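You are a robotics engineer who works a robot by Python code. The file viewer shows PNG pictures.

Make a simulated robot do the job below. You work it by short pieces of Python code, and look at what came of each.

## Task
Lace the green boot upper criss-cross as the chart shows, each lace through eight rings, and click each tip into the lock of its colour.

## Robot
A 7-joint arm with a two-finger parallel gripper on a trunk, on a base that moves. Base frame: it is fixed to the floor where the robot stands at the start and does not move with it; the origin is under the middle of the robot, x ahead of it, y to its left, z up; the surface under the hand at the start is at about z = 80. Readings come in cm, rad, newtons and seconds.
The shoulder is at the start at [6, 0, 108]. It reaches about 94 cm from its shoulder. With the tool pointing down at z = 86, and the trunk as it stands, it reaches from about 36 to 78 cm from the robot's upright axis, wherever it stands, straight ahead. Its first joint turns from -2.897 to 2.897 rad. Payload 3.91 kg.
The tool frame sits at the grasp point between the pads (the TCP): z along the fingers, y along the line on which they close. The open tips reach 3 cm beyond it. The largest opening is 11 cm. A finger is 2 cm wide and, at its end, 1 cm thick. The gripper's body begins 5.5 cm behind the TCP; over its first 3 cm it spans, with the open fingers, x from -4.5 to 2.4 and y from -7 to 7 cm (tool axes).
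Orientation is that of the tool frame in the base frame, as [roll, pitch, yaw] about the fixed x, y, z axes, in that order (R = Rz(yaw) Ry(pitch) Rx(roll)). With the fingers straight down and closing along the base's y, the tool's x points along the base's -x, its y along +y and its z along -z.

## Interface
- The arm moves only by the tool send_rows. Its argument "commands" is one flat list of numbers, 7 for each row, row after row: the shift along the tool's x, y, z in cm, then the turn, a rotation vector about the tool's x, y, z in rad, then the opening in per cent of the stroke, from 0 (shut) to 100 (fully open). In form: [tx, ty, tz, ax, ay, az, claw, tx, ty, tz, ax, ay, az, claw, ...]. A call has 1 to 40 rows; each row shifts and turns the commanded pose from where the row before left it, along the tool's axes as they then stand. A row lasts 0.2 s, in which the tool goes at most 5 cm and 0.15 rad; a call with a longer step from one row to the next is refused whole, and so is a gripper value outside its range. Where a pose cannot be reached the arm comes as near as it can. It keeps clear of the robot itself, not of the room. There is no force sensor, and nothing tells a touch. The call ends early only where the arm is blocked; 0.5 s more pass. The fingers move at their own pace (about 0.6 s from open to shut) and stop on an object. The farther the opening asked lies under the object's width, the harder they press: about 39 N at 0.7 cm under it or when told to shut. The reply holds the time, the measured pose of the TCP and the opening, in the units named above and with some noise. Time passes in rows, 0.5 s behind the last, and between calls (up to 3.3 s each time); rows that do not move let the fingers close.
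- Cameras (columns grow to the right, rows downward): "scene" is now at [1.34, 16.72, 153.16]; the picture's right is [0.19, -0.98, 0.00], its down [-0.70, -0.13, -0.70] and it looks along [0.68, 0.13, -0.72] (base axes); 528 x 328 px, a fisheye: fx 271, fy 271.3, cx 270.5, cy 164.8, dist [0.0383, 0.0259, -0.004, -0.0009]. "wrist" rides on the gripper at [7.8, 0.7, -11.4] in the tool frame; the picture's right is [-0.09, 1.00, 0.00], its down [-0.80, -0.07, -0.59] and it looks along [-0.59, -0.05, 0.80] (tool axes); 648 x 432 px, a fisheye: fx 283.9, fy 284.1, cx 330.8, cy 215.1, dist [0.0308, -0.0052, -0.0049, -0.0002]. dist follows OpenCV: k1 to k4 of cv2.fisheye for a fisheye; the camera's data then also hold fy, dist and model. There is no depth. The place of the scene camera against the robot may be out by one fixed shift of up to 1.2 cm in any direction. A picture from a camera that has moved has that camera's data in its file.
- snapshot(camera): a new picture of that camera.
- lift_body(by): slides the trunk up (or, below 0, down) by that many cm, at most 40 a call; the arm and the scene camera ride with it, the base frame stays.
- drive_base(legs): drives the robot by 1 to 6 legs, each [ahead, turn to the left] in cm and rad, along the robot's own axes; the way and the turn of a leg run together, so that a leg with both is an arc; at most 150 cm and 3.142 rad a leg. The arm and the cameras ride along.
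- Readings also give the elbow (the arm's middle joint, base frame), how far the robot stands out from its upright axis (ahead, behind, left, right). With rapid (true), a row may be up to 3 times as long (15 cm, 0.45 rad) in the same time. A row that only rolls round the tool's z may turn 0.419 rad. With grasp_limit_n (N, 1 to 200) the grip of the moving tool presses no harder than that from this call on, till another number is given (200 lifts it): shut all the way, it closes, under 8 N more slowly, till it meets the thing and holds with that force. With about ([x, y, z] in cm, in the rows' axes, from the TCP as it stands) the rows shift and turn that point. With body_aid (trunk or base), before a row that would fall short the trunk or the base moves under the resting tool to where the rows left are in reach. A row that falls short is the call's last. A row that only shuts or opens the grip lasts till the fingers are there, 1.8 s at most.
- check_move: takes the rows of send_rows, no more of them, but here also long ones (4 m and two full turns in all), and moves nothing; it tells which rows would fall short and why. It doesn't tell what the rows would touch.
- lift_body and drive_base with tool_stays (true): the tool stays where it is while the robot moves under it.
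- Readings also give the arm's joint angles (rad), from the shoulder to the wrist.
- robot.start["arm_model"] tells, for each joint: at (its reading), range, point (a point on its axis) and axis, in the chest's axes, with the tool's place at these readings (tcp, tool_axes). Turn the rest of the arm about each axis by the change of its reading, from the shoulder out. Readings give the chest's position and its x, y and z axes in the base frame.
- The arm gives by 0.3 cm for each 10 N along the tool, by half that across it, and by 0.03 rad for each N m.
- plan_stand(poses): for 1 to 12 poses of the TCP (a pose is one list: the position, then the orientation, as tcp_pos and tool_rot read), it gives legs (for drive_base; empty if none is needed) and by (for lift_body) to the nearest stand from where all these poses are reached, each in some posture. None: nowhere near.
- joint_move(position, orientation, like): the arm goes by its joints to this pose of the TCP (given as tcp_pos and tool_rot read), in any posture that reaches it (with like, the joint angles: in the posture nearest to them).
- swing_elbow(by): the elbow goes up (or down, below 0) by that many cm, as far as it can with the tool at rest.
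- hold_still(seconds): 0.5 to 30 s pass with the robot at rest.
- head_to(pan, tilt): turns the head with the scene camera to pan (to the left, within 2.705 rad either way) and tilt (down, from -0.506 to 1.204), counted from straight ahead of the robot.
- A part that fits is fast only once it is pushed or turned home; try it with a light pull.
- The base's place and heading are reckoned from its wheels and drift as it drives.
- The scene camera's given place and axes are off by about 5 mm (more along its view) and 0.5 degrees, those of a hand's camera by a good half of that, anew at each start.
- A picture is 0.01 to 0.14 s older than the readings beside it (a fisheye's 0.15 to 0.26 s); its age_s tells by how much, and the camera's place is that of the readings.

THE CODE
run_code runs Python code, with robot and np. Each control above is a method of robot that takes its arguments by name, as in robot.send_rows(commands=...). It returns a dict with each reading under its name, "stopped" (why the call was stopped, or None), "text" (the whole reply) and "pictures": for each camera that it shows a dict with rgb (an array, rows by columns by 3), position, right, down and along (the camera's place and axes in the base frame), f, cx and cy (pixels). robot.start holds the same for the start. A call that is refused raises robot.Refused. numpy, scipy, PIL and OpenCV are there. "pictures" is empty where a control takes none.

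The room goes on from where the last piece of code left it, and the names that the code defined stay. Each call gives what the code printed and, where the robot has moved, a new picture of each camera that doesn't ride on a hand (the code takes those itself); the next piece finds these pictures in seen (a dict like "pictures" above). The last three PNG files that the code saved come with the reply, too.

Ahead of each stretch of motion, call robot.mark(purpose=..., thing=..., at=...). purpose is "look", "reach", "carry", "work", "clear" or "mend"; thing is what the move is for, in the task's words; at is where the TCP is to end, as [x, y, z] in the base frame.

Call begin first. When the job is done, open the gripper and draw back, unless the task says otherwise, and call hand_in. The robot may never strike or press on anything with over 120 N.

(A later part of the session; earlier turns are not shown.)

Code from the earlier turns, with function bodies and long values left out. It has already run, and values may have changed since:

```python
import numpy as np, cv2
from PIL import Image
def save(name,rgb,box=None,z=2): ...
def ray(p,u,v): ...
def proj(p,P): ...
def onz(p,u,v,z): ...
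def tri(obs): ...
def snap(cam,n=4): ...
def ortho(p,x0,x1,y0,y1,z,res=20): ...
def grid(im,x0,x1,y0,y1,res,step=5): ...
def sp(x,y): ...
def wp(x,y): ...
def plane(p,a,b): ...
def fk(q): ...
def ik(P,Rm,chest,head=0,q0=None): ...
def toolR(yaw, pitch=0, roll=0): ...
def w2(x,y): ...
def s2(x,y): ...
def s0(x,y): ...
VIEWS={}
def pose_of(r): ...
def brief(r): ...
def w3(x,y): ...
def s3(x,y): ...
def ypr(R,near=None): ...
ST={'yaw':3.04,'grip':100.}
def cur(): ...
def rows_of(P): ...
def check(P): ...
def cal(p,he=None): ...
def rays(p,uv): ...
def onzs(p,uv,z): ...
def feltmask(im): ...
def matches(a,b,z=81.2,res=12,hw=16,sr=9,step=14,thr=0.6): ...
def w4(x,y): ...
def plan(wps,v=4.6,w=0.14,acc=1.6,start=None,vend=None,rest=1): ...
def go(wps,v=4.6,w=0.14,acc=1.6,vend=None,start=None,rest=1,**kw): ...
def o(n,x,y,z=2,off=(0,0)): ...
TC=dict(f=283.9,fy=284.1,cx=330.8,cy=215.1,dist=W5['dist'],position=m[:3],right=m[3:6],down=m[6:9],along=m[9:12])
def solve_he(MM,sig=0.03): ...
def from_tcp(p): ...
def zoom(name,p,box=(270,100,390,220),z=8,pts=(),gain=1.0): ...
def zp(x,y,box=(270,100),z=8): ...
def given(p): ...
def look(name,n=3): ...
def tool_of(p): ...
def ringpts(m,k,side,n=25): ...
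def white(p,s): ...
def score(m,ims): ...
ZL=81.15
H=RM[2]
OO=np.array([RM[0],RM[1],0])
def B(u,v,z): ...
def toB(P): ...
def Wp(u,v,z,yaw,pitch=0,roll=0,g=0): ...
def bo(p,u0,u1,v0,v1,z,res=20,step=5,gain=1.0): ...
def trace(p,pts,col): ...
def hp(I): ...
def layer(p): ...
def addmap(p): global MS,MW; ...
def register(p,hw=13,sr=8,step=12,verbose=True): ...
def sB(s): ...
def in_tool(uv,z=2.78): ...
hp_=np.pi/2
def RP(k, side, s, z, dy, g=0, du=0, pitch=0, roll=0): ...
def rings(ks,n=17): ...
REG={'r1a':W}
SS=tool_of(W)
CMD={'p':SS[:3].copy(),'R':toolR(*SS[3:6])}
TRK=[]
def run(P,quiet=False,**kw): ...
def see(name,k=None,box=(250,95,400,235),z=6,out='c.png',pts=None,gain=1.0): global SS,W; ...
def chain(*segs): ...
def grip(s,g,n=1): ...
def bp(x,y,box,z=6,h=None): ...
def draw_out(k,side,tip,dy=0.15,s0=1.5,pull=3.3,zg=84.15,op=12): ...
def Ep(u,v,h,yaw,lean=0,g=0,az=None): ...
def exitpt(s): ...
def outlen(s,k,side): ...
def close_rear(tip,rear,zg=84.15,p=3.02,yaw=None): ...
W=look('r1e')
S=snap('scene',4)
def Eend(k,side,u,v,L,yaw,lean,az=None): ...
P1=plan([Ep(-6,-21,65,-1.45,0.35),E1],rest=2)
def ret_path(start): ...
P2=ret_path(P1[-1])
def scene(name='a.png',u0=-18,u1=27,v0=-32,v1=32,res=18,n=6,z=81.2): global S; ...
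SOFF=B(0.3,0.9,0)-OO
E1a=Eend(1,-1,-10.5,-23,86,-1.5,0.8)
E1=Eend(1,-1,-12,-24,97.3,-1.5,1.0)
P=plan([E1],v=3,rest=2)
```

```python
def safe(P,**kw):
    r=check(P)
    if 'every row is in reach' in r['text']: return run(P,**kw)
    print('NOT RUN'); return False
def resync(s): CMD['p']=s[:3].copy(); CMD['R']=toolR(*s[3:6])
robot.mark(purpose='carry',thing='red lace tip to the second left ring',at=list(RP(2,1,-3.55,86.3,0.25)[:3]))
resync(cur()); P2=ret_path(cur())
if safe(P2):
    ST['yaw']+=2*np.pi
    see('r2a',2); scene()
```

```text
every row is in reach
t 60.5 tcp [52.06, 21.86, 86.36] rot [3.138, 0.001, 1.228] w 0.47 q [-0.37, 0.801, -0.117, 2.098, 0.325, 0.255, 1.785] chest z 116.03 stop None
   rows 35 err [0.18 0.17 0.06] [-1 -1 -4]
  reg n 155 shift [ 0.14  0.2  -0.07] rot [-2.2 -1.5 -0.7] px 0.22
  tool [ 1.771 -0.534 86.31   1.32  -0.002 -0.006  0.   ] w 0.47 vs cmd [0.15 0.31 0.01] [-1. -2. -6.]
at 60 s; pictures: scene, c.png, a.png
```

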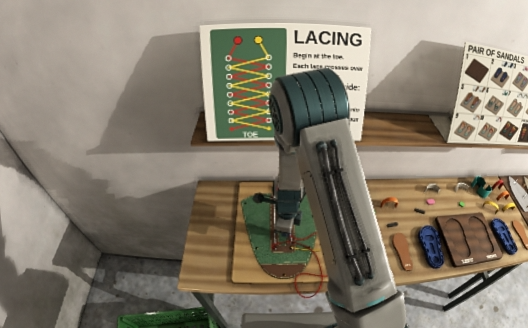

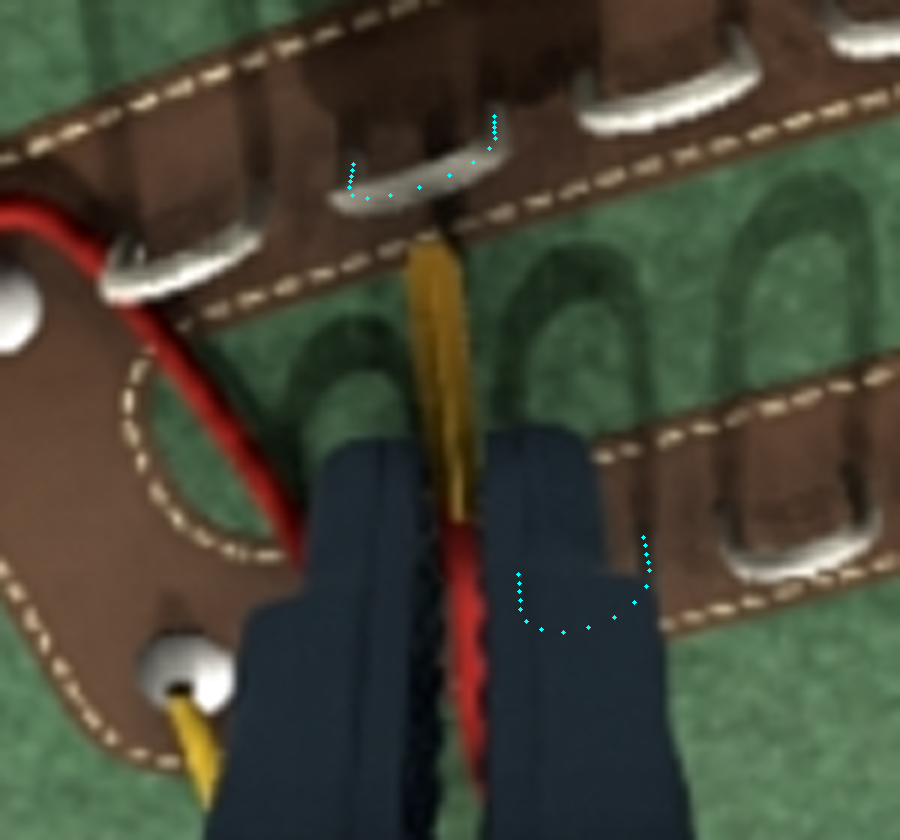

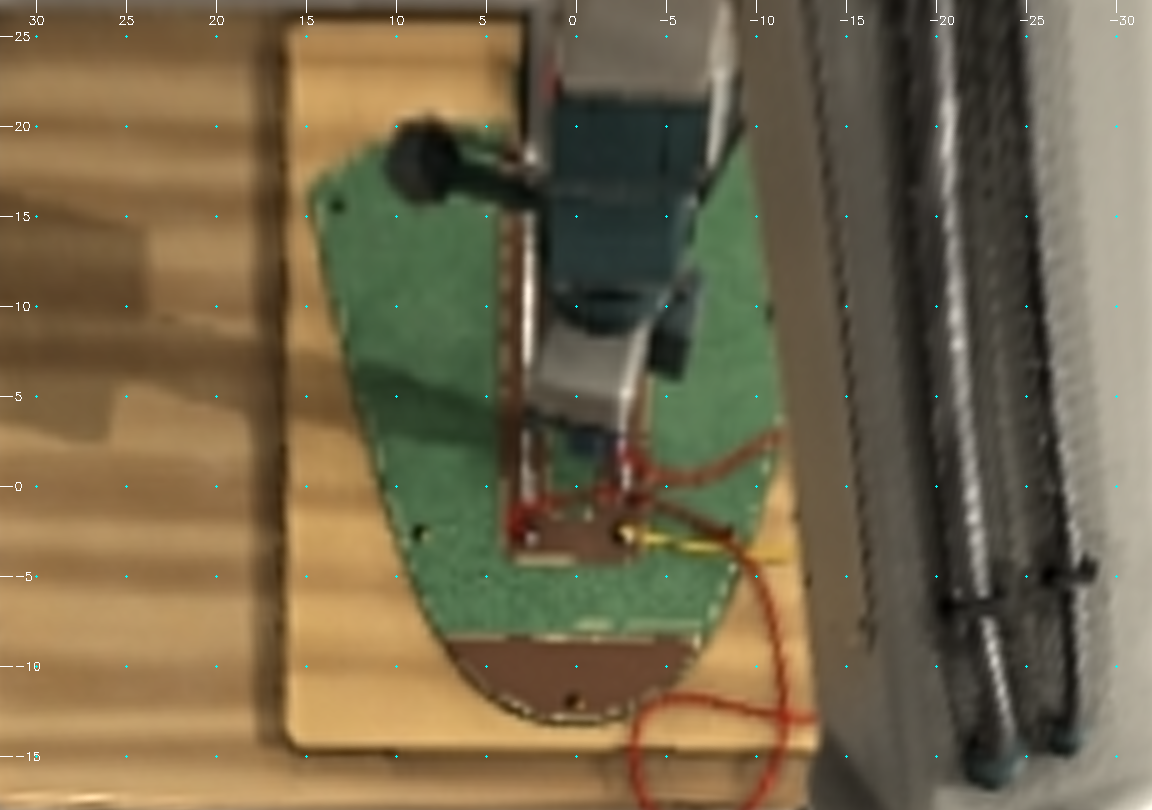

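```python
addmap(W)
ORD=['','first','second','third','fourth','fifth','sixth','seventh','eighth']; SD={1:'left',-1:'right'}
def near(w): 
    w=np.array(w,float); w[3]+=2*np.pi*np.round((ST['yaw']-w[3])/(2*np.pi)); return w
def held(x,y,box=(250,95),z=6): 
    t=in_tool(zp(x,y,box,z)); print('held tip',t); return t
def insert(col,k,side,px,du=0.0,zi=84.55,zend=84.3,send=-1.27,dy0=0.25,dy1=0.15):
    robot.mark(purpose='work',thing=f'{col} lace tip through the {ORD[k]} {SD[side]} ring',at=list(RP(k,side,send,zend,dy1)[:3]))
    s0=-(px+0.52)
    wp_=[RP(k,side,s0,zi+0.9,dy0,0,du),RP(k,side,s0+0.05,zi+0.3,dy0,0,du),RP(k,side,s0+0.4,zi,dy0-0.02,0,du),RP(k,side,-2.3,zi-0.03,(dy0+dy1)/2,0,du),RP(k,side,send,zend,dy1,0,du)]
    go([near(w) for w in wp_],v=0.85,start=SS,rest=1)
    see(f'{col}{k}b',k)
t=held(432,235)
insert('red',2,1,t[0])
```

```text
held tip [3.043 0.026 2.78 ]
t 62.1 tcp [52.75, 23.48, 84.3] rot [-3.139, 0.001, 1.325] w 0.47 q [-0.389, 0.864, -0.098, 2.042, 0.304, 0.251, 1.747] chest z 116.04 stop None
   rows 7 err [-0.01 -0.33  0.  ] [-4 -1  3]
  reg n 142 shift [0.16 0.12 0.09] rot [ 0.3 -5.6  1.5] px 0.28
  tool [ 2.24   1.236 84.309  1.412  0.     0.006  0.   ] w 0.47 vs cmd [0.09 0.19 0.02] [-10.  -3.   0.]
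at 62 s; pictures: scene, c.png
```

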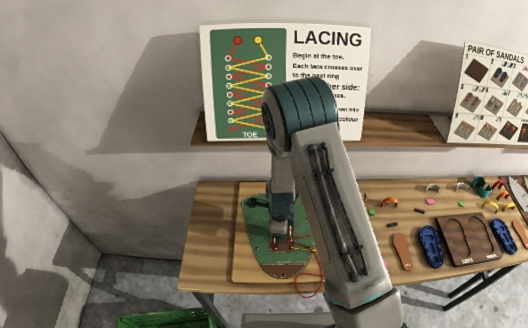

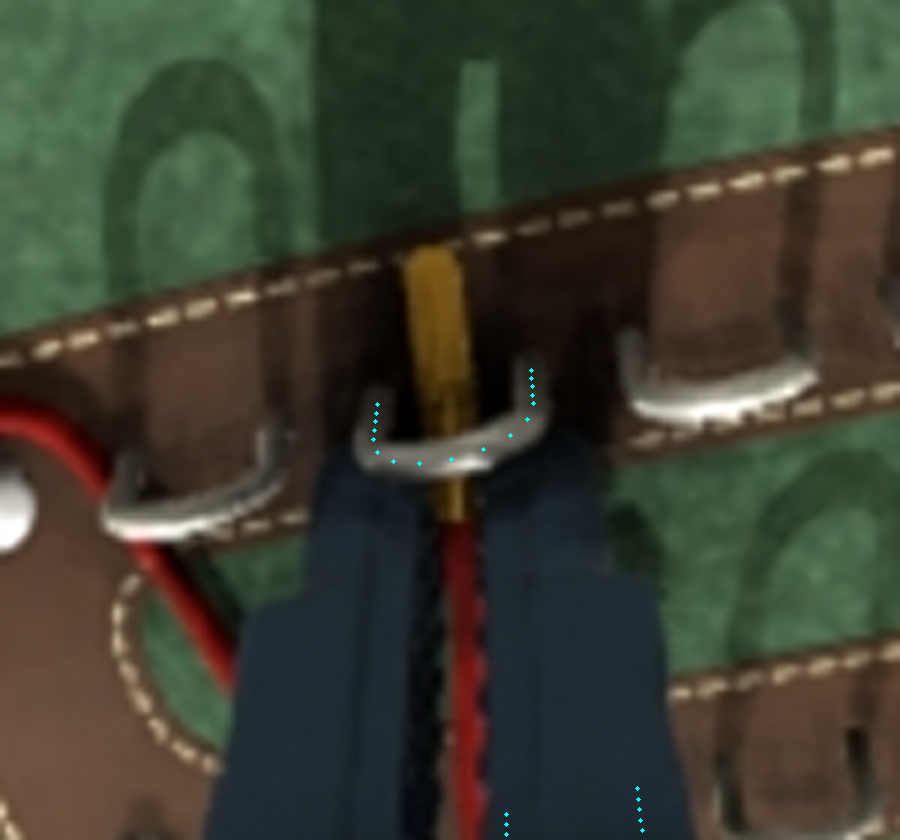

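```python
def hop(col,k,side,dy=0.15,op=11,du=0.0):
    robot.mark(purpose='work',thing=f'{col} lace tip: change grip to the outer side of the ring',at=list(RP(k,side,1.5,84.15,dy)[:3]))
    Bq=grip(SS,op,2)
    C=plan([near(w) for w in [RP(k,side,-1.6,85.4,dy,op,du),RP(k,side,-1.4,86.25,dy,op,du),RP(k,side,0,86.55,dy,12,du),RP(k,side,1.55,86.25,dy,13,du)]],v=1.3,start=Bq[-1],rest=2)
    run(chain(Bq,C)); see(f'{col}{k}c',k,box=(260,130,400,256))
hop('red',2,1)
```

```text
t 64.8 tcp [53.46, 26.57, 86.07] rot [3.134, -0.002, 1.336] w 1.54 q [-0.476, 0.834, -0.129, 2.018, 0.314, 0.304, 1.792] chest z 116.03 stop None
   rows 9 err [ 0.02  0.03 -0.18] [ 7  2 -8]
  reg n 157 shift [ 0.11  0.13 -0.01] rot [ 1.  -0.6 -2.6] px 0.24
  tool [ 2.751  4.273 86.045  1.427  0.001 -0.004 13.   ] w 1.54 vs cmd [ 0.14  0.33 -0.2 ] [-4. -2. -3.]
at 65 s; pictures: scene, c.png
```

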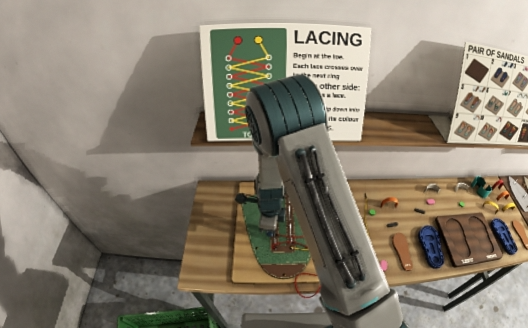

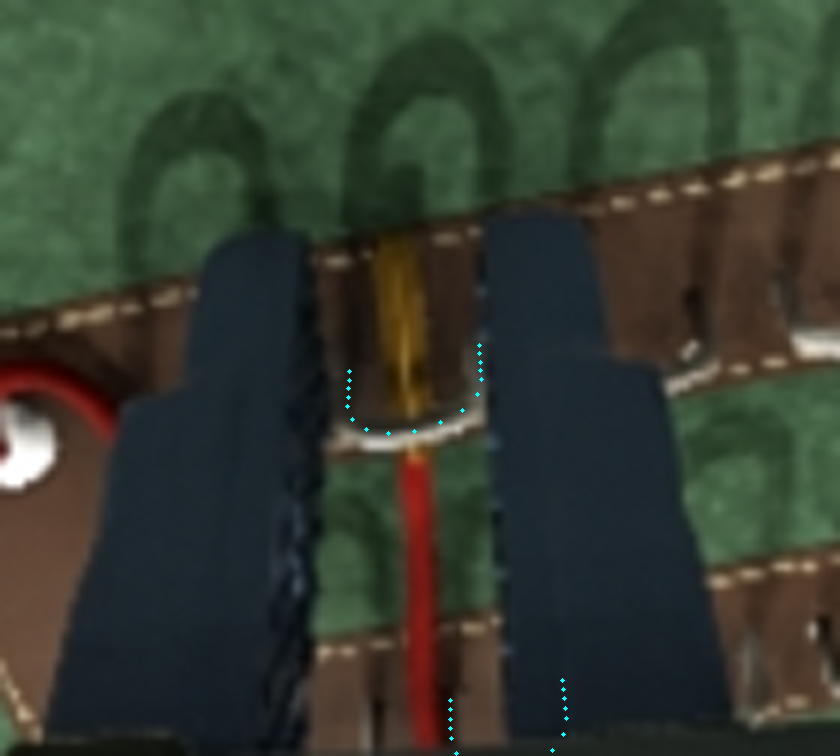

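```python
def draw_out(col,k,side,tip,dy=0.15,s0=1.5,pull=3.3,zg=84.15,op=12):
    yaw=side*(hp_-dy); d=np.array([np.cos(yaw),np.sin(yaw)]); c=np.array([2.5*(k-1),side*2.6])
    st=(tip[1]-c[1])/d[1]; du=tip[0]-(c[0]+st*d[0]); du=du*0.7
    back=2.9-(st-s0); pull=max(pull,back+0.45); print('sticks out',round(st,2),'du',round(du,2),'back',round(back,2))
    R_=lambda *a: near(RP(k,side,*a))
    robot.mark(purpose='work',thing=f'draw the {col} lace tip out of the ring and take it by its rear end',at=list(R_(s0+pull-back,zg,dy)[:3]))
    A=plan([R_(s0,zg,dy,op,du)],v=1.1,start=SS,rest=1)
    G=grip(A[-1],0,1)
    C=plan([R_(s0+pull/2,zg+0.2,dy,0,du*0.5),R_(s0+pull,zg+0.03,dy,0)],v=1.5,start=G[-1],rest=1)
    O=grip(C[-1],op,2)
    D=plan([R_(s0+pull-back/2,zg+0.25,dy,op),R_(s0+pull-back,zg+0.12,dy,op)],v=1.5,start=O[-1],rest=2)
    run(chain(A,G,C,O,D)); see(f'{col}{k}d',k)
tip=bp(396,235,(260,130)); print(tip,bp(415,460,(260,130)))
draw_out('red',2,1,tip)
```

```text
[ 2.695  4.236 81.38 ] [ 2.217  1.334 81.38 ]
sticks out 1.65 du -0.04 back 2.75
t 68.9 tcp [53.57, 26.78, 84.33] rot [-3.141, -0.001, 1.328] w 1.35 q [-0.476, 0.88, -0.124, 1.993, 0.339, 0.288, 1.784] chest z 116.03 stop None
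   rows 16 err [ 0.01 -0.25  0.06] [-1  1  1]
  reg n 139 shift [0.03 0.24 0.07] rot [ 0.2 -0.2 -0.2] px 0.21
  tool [ 2.753  4.671 84.32   1.42   0.     0.003 12.   ] w 1.35 vs cmd [ 0.09  0.37 -0.15] [-5. -2. -1.]
at 69 s; pictures: scene, c.png
```

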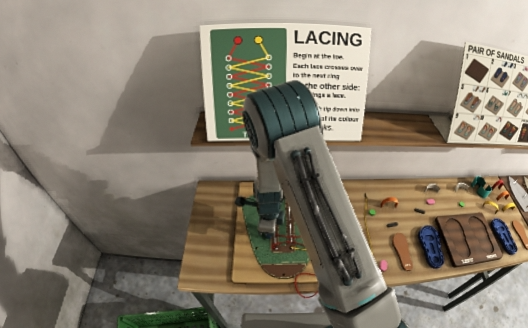

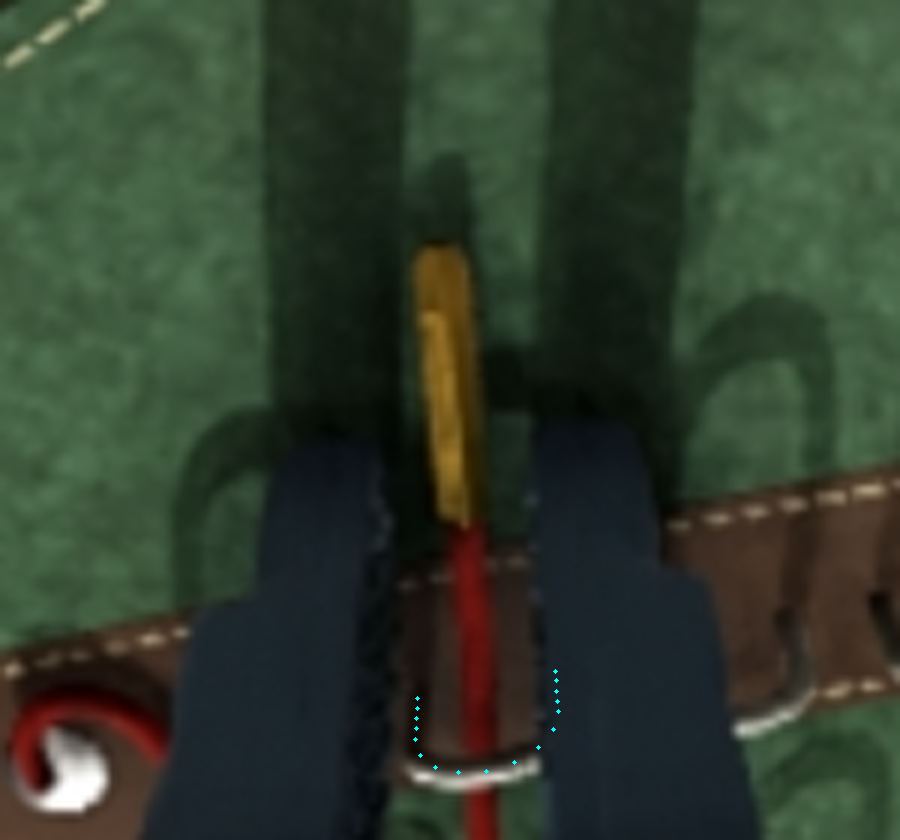

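```python
def pull(col,k,side,tip,rear,L,uv,lean,yawe=None,mid=None,p=3.02):
    uk=2.5*(k-1); y0=near(Wp(0,0,0,side*(hp_-0.15)))[3]-H; ye=y0+side*0.25 if yawe is None else yawe
    E=Eend(k,side,uv[0],uv[1],L,ye,lean); hE=toB(exitpt(E))[2]-ZL
    robot.mark(purpose='work',thing=f'pull the {col} lace through the {ORD[k]} {SD[side]} ring',at=list(E[:3]))
    A=close_rear(tip,rear,p=p)
    wps=mid or [Ep(uk+0.5,side*8,1.8,y0),Ep(min(uk-2,2),side*15,15,y0+side*0.05),Ep((min(uk-2,2)+uv[0])/2,(side*15+uv[1])/2,(15+hE)/2,(y0+ye)/2,lean*0.25)]
    C=plan(wps+[E],start=A[-1],rest=1)
    return chain(A,C)
tip=bp(438,243,(250,95)); rear=bp(464,524,(250,95)); print(tip,rear)
P=pull('red',2,1,tip,rear,78,(-9,20),0.7)
if safe(P): scene()
```

```text
[ 3.243  7.533 81.38 ] [ 2.767  4.632 81.38 ]
grip at [ 2.754  4.552 84.15   1.408  0.     0.    12.   ]
every row is in reach
!! t: 70.1
tcp_pos: [53.45, 26.66, 84.19]
tool_rot: [3.141, 0.0, 1.317]
width: 0.41
joint angles: [-0.473, 0.88, -0.124, 1.997, 0.342, 0.286, 1.787]
elbow: [40.15, 25.6, 137.47]
joints allow a turn about the tool's z of: [1.92, -6.109]
trunk travel left (down, up): [-60.6, 0.4]
robot x, y, heading: [4.33, 15.68, -0.101]
stands out: [53.5, 25.4, 26.4, 25.8]
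chest position: [4.5, 15.53, 116.03]
chest axes: [[0.9949, -0.1013, 0.0], [0.1013, 0.9949, -0.0002], [0.0, 0.0001, 1.0]]
head pan, tilt: [0.0, 0.799]
stopped in row 2: the arm was blocked; the commanded pose is now the measured one
at 70 s; pictures: scene
```

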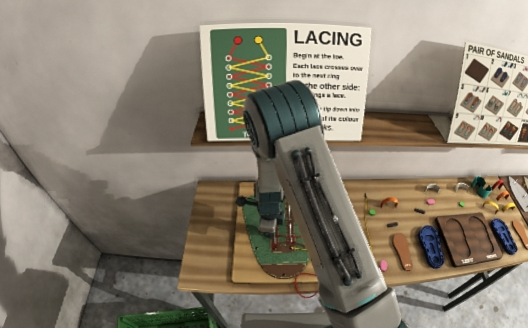

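```python
ST['yaw']=1.317; ST['grip']=0.
see('red2e',2); resync(SS)
```

```text
reg n 148 shift [0.15 0.18 0.07] rot [ 0.3 -1.1 -1.9] px 0.25
  tool [ 2.784  4.467 84.335  1.409 -0.     0.002  0.   ] w 0.41 vs cmd [ 13.33 -14.51 -75.88] [-395. -436.  570.]
at 70 s; pictures: c.png
```

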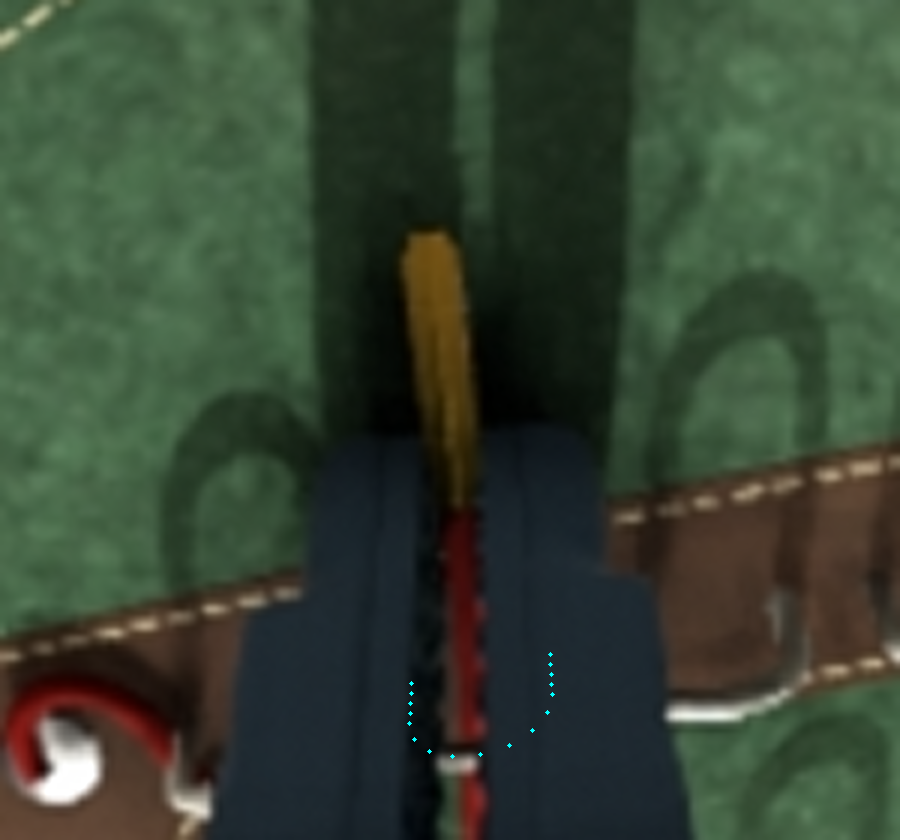

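```python
def ncc(a,b): a=a-a.mean(); b=b-b.mean(); return (a*b).sum()/np.sqrt((a*a).sum()*(b*b).sum())
for nm,bx in [('stitch R outer',(4,10,-4.3,-3.5)),('stitch L inner',(5,11,0.9,1.6)),('stitch R inner',(5,11,-1.6,-0.9)),('felt mid',(5,11,-0.8,0.8)),('stitch toe',(-4.3,-3.4,-2.5,2.5)),('felt toe',(-7,-4.6,-2.5,2.5))]:
    for a,b in [('r1a','r2a'),('r1b','red2b')]:
        zs=np.arange(80.7,81.8,0.02); sc=[ncc(bo(REG[a],*bx,z,30,0).astype(float).sum(2),bo(REG[b],*bx,z,30,0).astype(float).sum(2)) for z in zs]
        print(nm,a,b,zs[np.argmax(sc)].round(2),np.max(sc).round(2))
for n,e in TRK: print(n,e[:3].round(2),toB(tool_of(REG[n]))[2].round(2),VIEWS[n]['read']['tcp_pos'][2])
print(in_tool(zp(427,232,(250,95),6)),in_tool(zp(460,510,(250,95),6)))
```

```text
stitch R outer r1a r2a 80.78 0.2
stitch R outer r1b red2b 81.14 0.38
stitch L inner r1a r2a 81.12 0.87
stitch L inner r1b red2b 81.12 0.67
stitch R inner r1a r2a 81.12 0.88
stitch R inner r1b red2b 81.1 0.81
felt mid r1a r2a 81.14 0.91
felt mid r1b red2b 81.12 0.87
stitch toe r1a r2a 81.12 0.85
stitch toe r1b red2b 81.12 0.91
felt toe r1a r2a 81.08 0.95
felt toe r1b red2b 81.08 0.96
r1c [-0.03 -0.11 -0.1 ] 86.1 86.13
r1d [ 0.11 -0.22 -0.04] 84.33 84.35
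r2a [0.15 0.31 0.01] 86.31 86.36
red2b [0.09 0.19 0.02] 84.31 84.3
red2c [ 0.14  0.33 -0.2 ] 86.05 86.07
red2d [ 0.09  0.37 -0.15] 84.32 84.33
red2e [ 13.33 -14.51 -75.88] 84.33 84.19
[ 3.075 -0.015  2.78 ] [0.214 0.013 2.78 ]
at 70 s; pictures: none, as the robot has not moved
```

```python
TRK.pop()
robot.mark(purpose='mend',thing='deepen the grip on the red lace tip',at=list(B(2.78,4.5,84.13)))
O=grip(SS,9,1); s=sB(SS)
A=plan([Wp(s[0],s[1]+0.05,84.13,s[3],0,0,9)],v=0.5,start=O[-1],rest=2)
run(chain(O,A)); see('red2f',2)
```

```text
t 71.1 tcp [53.46, 26.67, 84.19] rot [3.141, 0.0, 1.317] w 1.03 q [-0.473, 0.88, -0.124, 1.995, 0.342, 0.286, 1.787] chest z 116.04 stop None
   rows 4 err [-0.07 -0.25  0.06] [ 0  0 -1]
  reg n 150 shift [0.14 0.18 0.06] rot [ 0.6 -0.8 -2.3] px 0.24
  tool [ 2.787  4.476 84.315  1.409 -0.     0.002  9.   ] w 1.03 vs cmd [ 0.   -0.04  0.18] [ 0. -0.  2.]
at 71 s; pictures: scene, c.png
```

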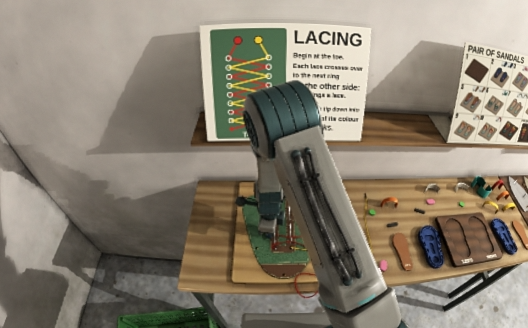

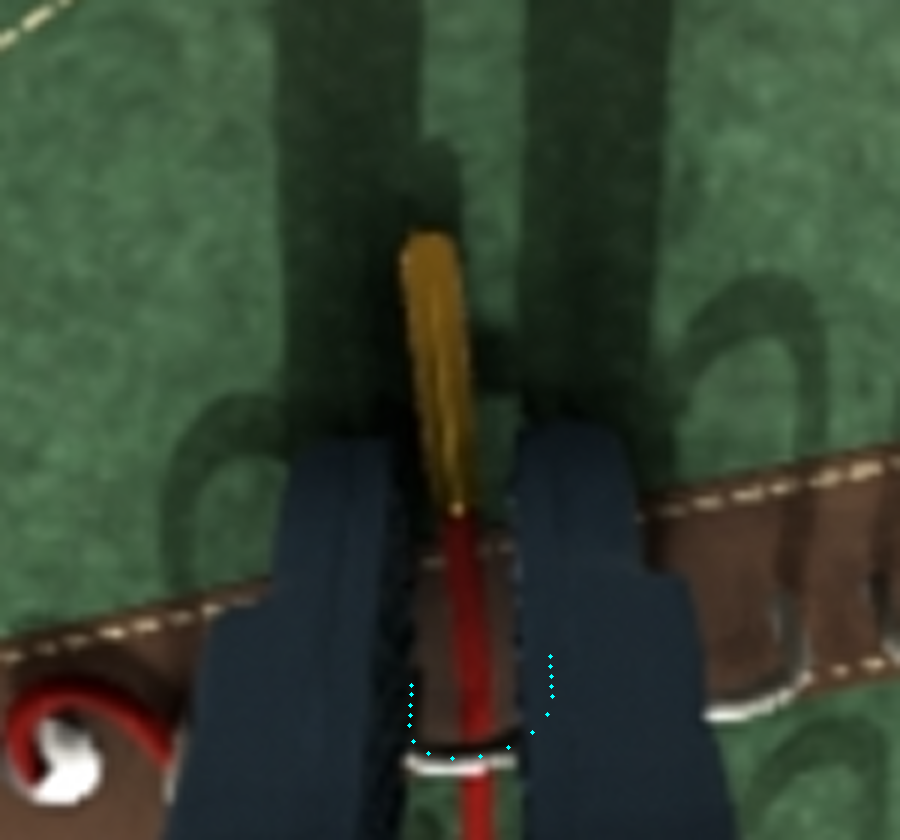

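```python
ZG=84.29
s=SS.copy(); s[2]-=0.18; e=s.copy(); e[2]=ZG
robot.mark(purpose='work',thing='pull the red lace through the second left ring',at=list(Eend(2,1,-9,20,78,1.67,0.7)[:3]))
A=np.vstack([s,e,np.r_[e[:6],0],np.r_[e[:6],0]])
C=plan([Ep(3.0,8,1.8,1.42)],v=2.5,start=A[-1],rest=1)
run(chain(A,C)); see('red2g',2)
```

```text
t 73.2 tcp [54.26, 31.1, 85.76] rot [3.14, 0.0, 1.326] w 0.47 q [-0.593, 0.871, -0.166, 1.934, 0.358, 0.367, 1.864] chest z 116.03 stop None
   rows 8 err [-0.03 -0.19  0.03] [-2  0 -2]
  reg n 116 shift [0.03 0.07 0.02] rot [-0.2 -2.4 -2.1] px 0.18
  tool [ 3.096  8.982 85.701  1.418 -0.     0.002  0.   ] w 0.47 vs cmd [-0.04  0.   -0.02] [-2. -1.  4.]
at 73 s; pictures: scene, c.png
```

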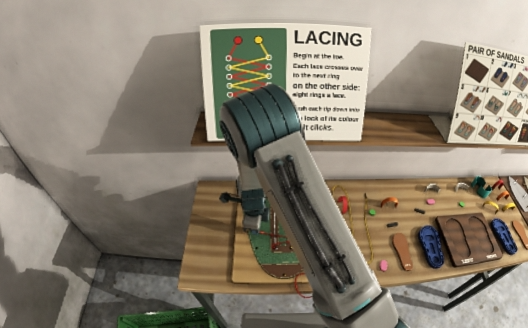

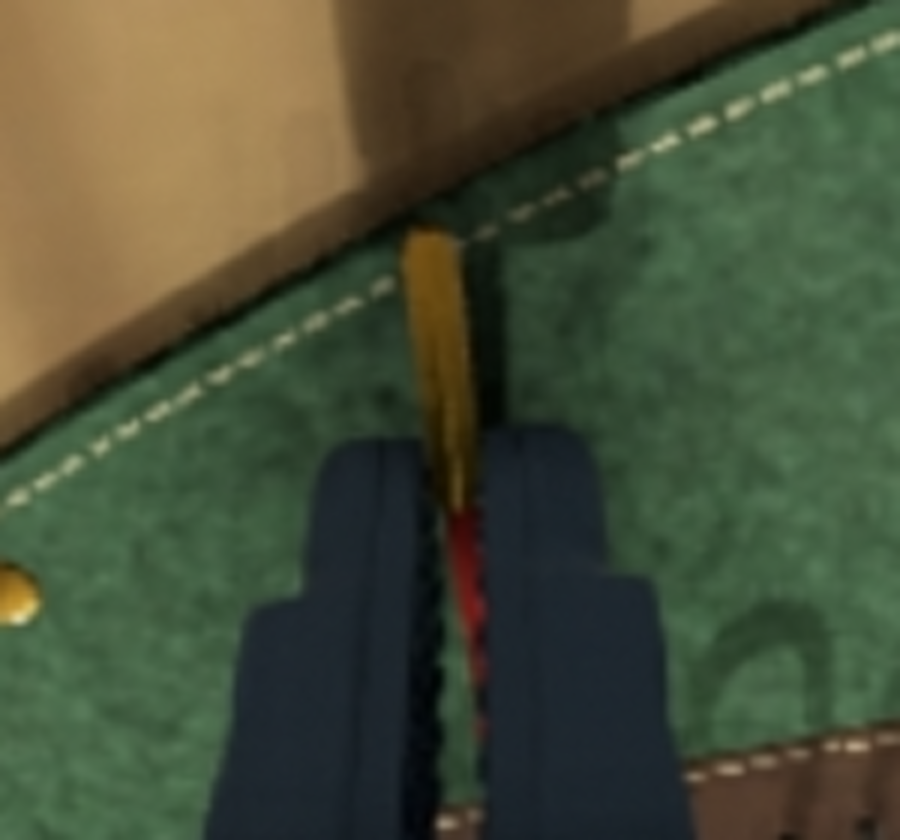

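```python
EX=np.array([-0.95,0,2.96]); ZA=81.36
def in_tool(uv,z=2.96): return onz(cal(TC),*uv,z)
E=Eend(2,1,-9,20,78,1.67,0.7)
P=plan([Ep(0.5,15,15,1.47),Ep(-4.5,17.5,45,1.55,0.18),E],rest=1)
if safe(P): scene()
```

```text
every row is in reach
t 77.8 tcp [41.72, 43.01, 160.17] rot [2.577, -0.434, 1.709] w 0.47 q [-1.072, -0.07, -0.199, 1.08, -0.042, 1.431, 2.318] chest z 116.03 stop None
   rows 21 err [ 0.06 -0.01 -0.  ] [2 0 3]
at 80 s; pictures: scene, a.png
```

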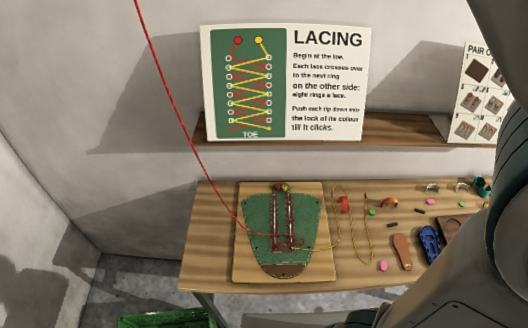

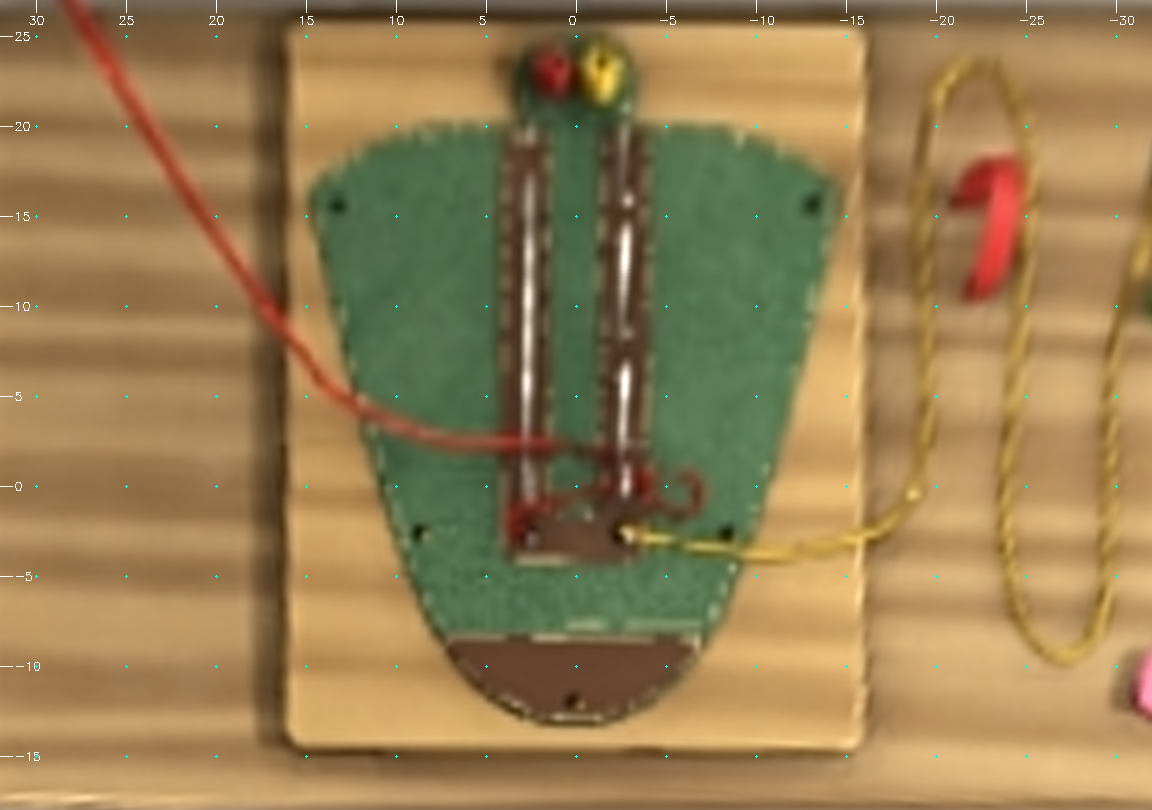

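```python
E=Eend(2,1,-10,21,88.5,1.67,0.9)
P=plan([E],v=2.5,rest=2)
if safe(P): scene(u0=-10,u1=16,v0=-14,v1=20,res=30); W=look('x'); zoom('c.png',W,(250,95,400,235),4)
```

```text
every row is in reach
t 81.9 tcp [40.26, 43.67, 170.23] rot [2.391, -0.555, 1.8] w 0.47 q [-1.044, 0.054, -0.182, 0.644, -0.007, 1.543, 2.328] chest z 116.03 stop None
   rows 8 err [-0.17 -0.04 -0.12] [-2 -4 -3]
at 84 s; pictures: scene, a.png, c.png
```

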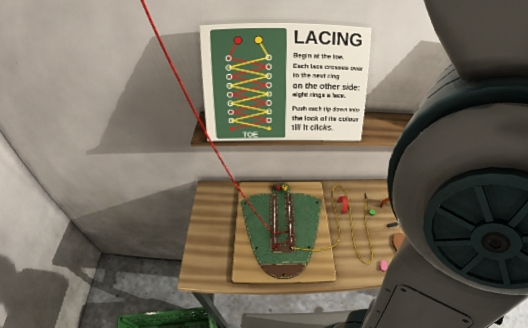

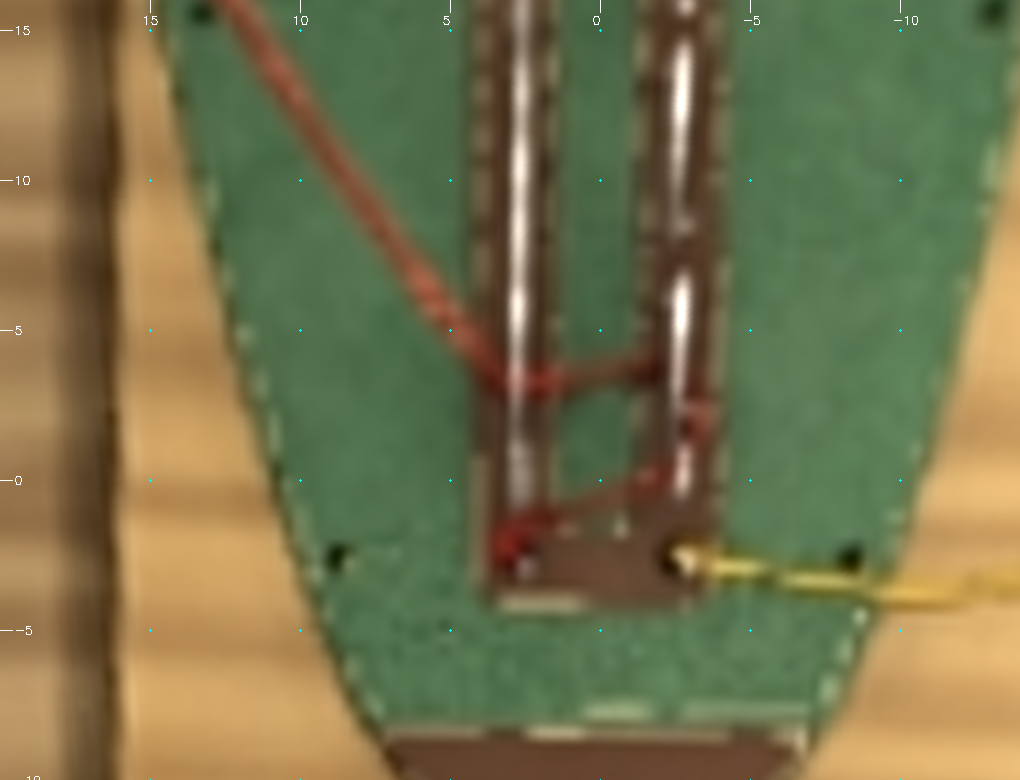

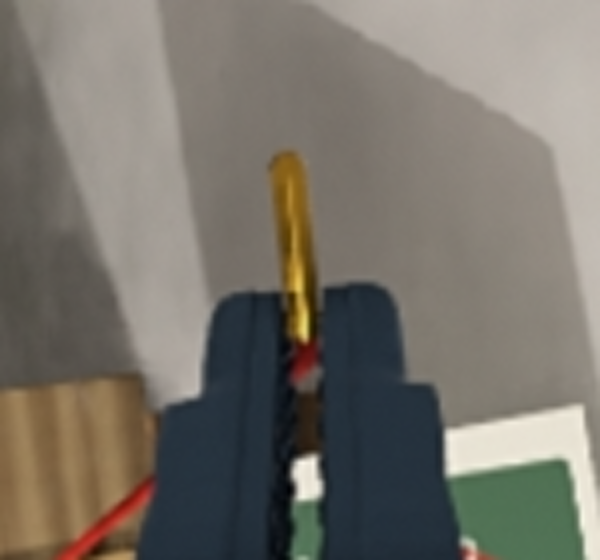

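```python
S=snap('scene',16); S['position']=S['position']+SOFF
def line(a,b,n=8): return np.linspace(B(*a),B(*b),n)
A1=zoom(None,S,(264,226,300,256),16,(),1.5)
A2=zoom(None,S,(264,226,300,256),16,np.vstack([rings([1,2,3],13),line((2.5,2.6,82.3),(3.6,-2.6,81.35))]),1.5)
Image.fromarray(np.hstack([A1,A2])).save('a.png')
```

```text
at 84 s; pictures: a.png
```

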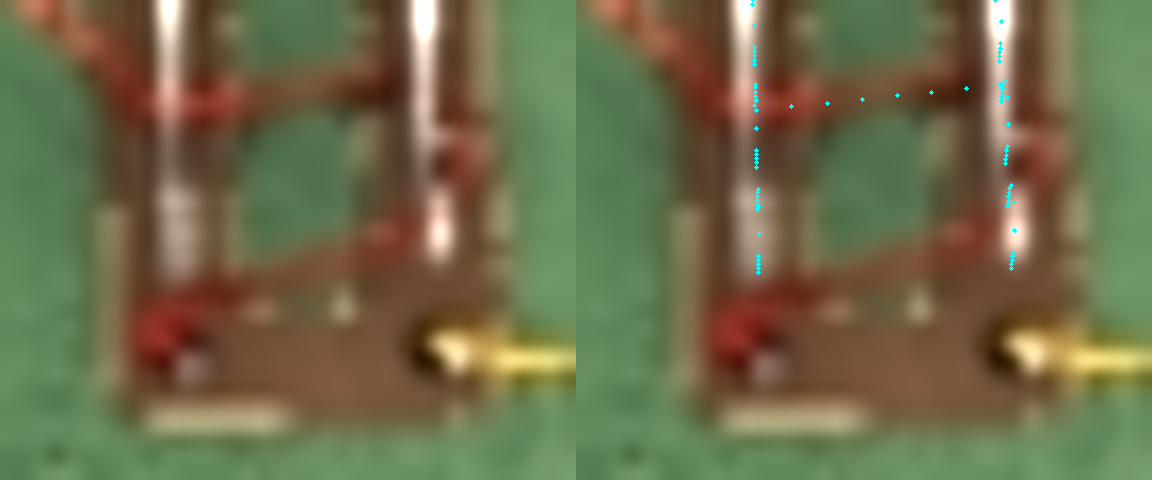

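```python
robot.mark(purpose='carry',thing='red lace tip to the third right ring',at=list(RP(3,-1,-3.6,86.6,0.25)[:3]))
y0=1.67; y1=1.5*np.pi+0.25
pts=[(-9,14,77,0.12,0.7),(-9,15,62,0.3,0.4),(-8,23,48,0.48,0.1),(-1,27,33,0.65,0),(5,25,18,0.82,0),(4,19,6,0.94,0),(2.7,9,3.3,1,0)]
P=plan([Ep(u,v,h,y0+(y1-y0)*f,l) for u,v,h,f,l in pts]+[RP(3,-1,-3.6,86.6,0.25)+[0,0,0,2*np.pi,0,0,0]],rest=2)
if safe(P):
    ST['yaw']-=2*np.pi
    see('red3a',3,box=(270,95,440,250)); scene()
```

```text
every row is in reach
t 90.6 tcp [54.74, 23.77, 86.59] rot [-3.141, 0.008, -1.415] w 0.47 q [-0.26, 0.824, 0.045, 1.998, -0.086, 0.321, -1.456] chest z 116.03 stop None
   rows 33 err [ 0.23  0.58 -0.01] [-2 -8  1]
  reg n 160 shift [0.01 0.04 0.08] rot [-2.6 -0.6 -1.6] px 0.17
  tool [ 4.193  1.43  86.605 -1.323 -0.008  0.     0.   ] w 0.47 vs cmd [ 0.05 -0.1   0.01] [-4. -4. -0.]
at 91 s; pictures: scene, c.png, a.png
```

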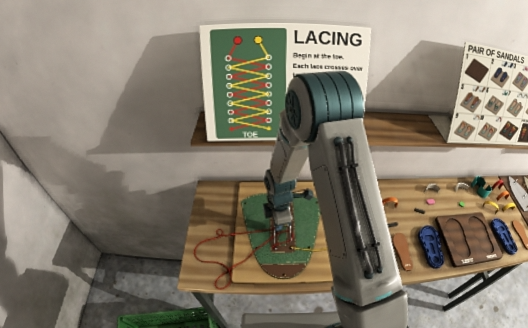

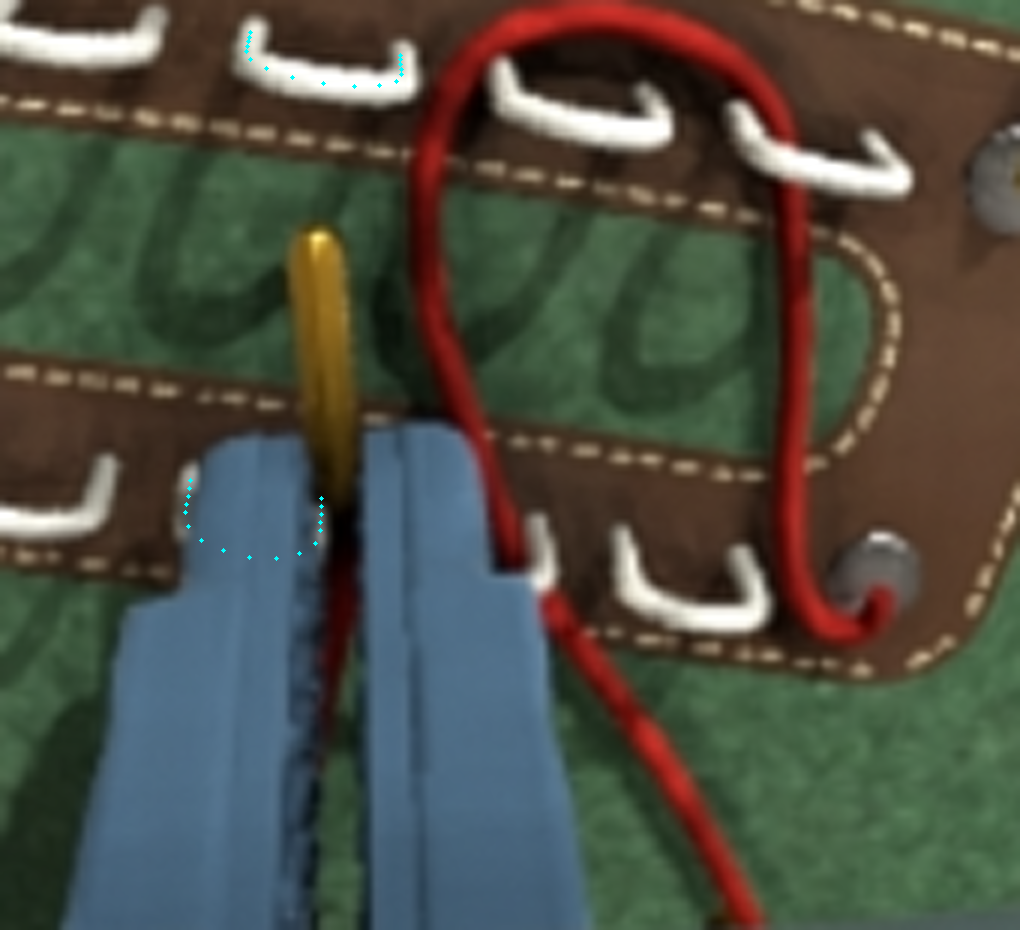

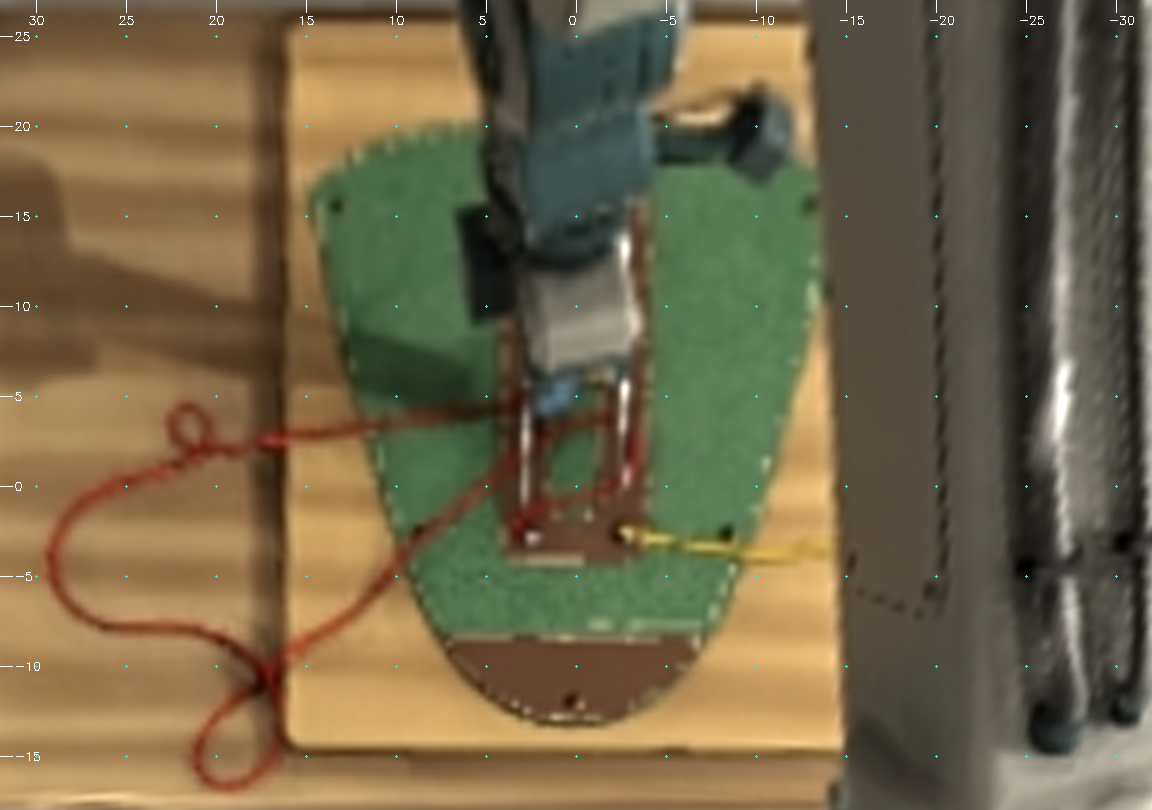

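```python
addmap(W)
for xy in [(795,300),(792,150),(740,60),(600,15),(480,45),(435,120),(423,220),(435,310),(470,410),(515,555),(560,615),(650,740),(750,915)]:
    print(xy,bp(*xy,(270,95),6,81.31).round(2))
held(315,227,(270,95))
Image.fromarray(bo(W,-5,10,-8,10,81.3,55,1)).save('a.png')
```

```text
(795, 300) [-0.41 -0.75 81.31]
(792, 150) [ 0.1  -2.39 81.31]
(740, 60) [ 0.88 -3.22 81.31]
(600, 15) [ 2.38 -3.38 81.31]
(480, 45) [ 3.49 -2.86 81.31]
(435, 120) [ 3.79 -2.   81.31]
(423, 220) [ 3.71 -0.91 81.31]
(435, 310) [ 3.41  0.08 81.31]
(470, 410) [ 2.81  1.19 81.31]
(515, 555) [ 1.93  2.94 81.31]
(560, 615) [ 1.22  3.67 81.31]
(650, 740) [-0.34  5.33 81.31]
(750, 915) [-2.56  8.08 81.31]
held tip [3.051 0.05  2.96 ]
at 91 s; pictures: a.png
```

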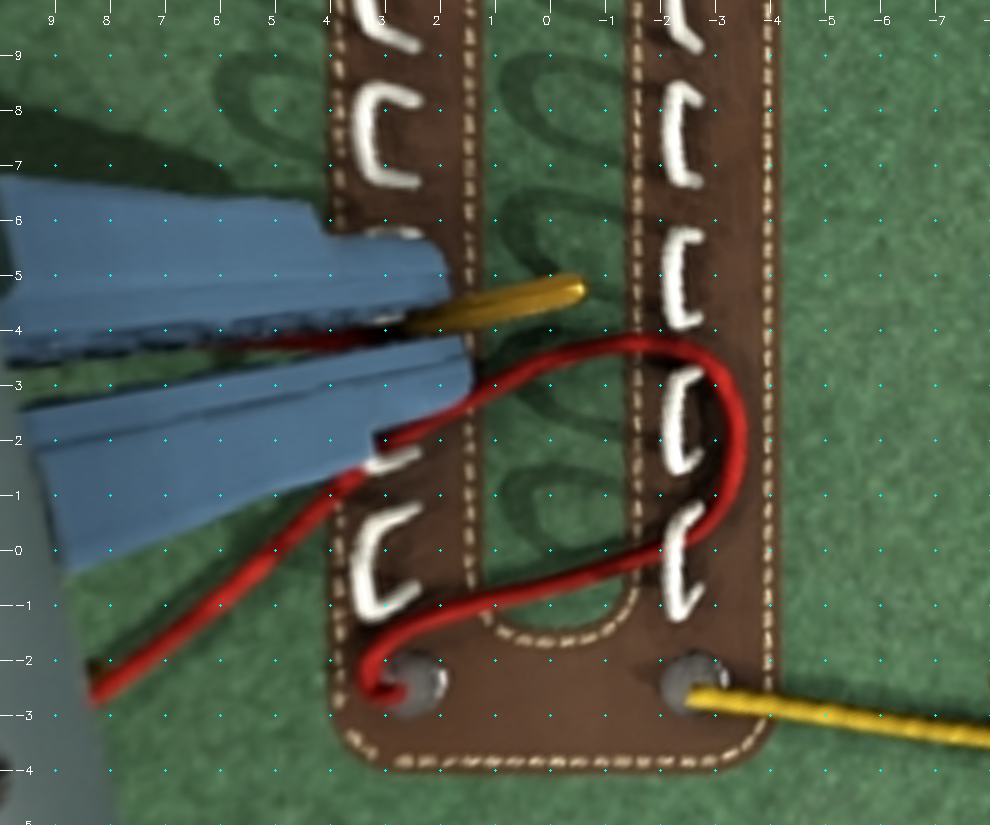

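```python
BIAS=np.zeros(3)
def cs():
    # commanded pose, corrected by the last registration
    return np.r_[CMD['p'],ypr(CMD['R'],ST['yaw']),ST['grip']]
resync(SS)
robot.mark(purpose='mend',thing='set the red lace tip down to free the hand for the misplaced strand',at=list(B(7.3,7.8,84.35)))
A=plan([Wp(5.8,5,86.9,-1.42),Wp(7.3,7.8,84.38,-1.47)],v=2.5,start=SS,rest=1)
O=grip(A[-1],11,2)
run(chain(A,O),quiet=True)
robot.mark(purpose='mend',thing='red strand that lies round the second right ring',at=list(B(3.65,-0.9,ZG)))
C=plan([Wp(7.2,7.5,86.3,-1.47,0,0,11),Wp(5.5,3,87.2,-1.42,0,0,11),Wp(3.65,-0.9,86.0,-1.39,0,0,12)],v=2.5,start=O[-1],rest=2)
run(C); see('fix1',2,box=(260,110,420,250))
```

```text
t 94.3 tcp [53.85, 21.37, 86.09] rot [-3.138, -0.002, -1.479] w 1.32 q [-0.237, 0.824, 0.017, 2.039, -0.054, 0.276, -1.463] chest z 116.08 stop None
   rows 8 err [-0.04 -0.08  0.09] [3 2 4]
  reg n 170 shift [ 0.07 -0.14  0.11] rot [ 0.2 -0.4 -1.6] px 0.07
  tool [ 3.606 -0.956 86.034 -1.388  0.001  0.006 12.   ] w 1.32 vs cmd [-0.04 -0.06  0.03] [2. 1. 6.]
at 94 s; pictures: scene, c.png
```

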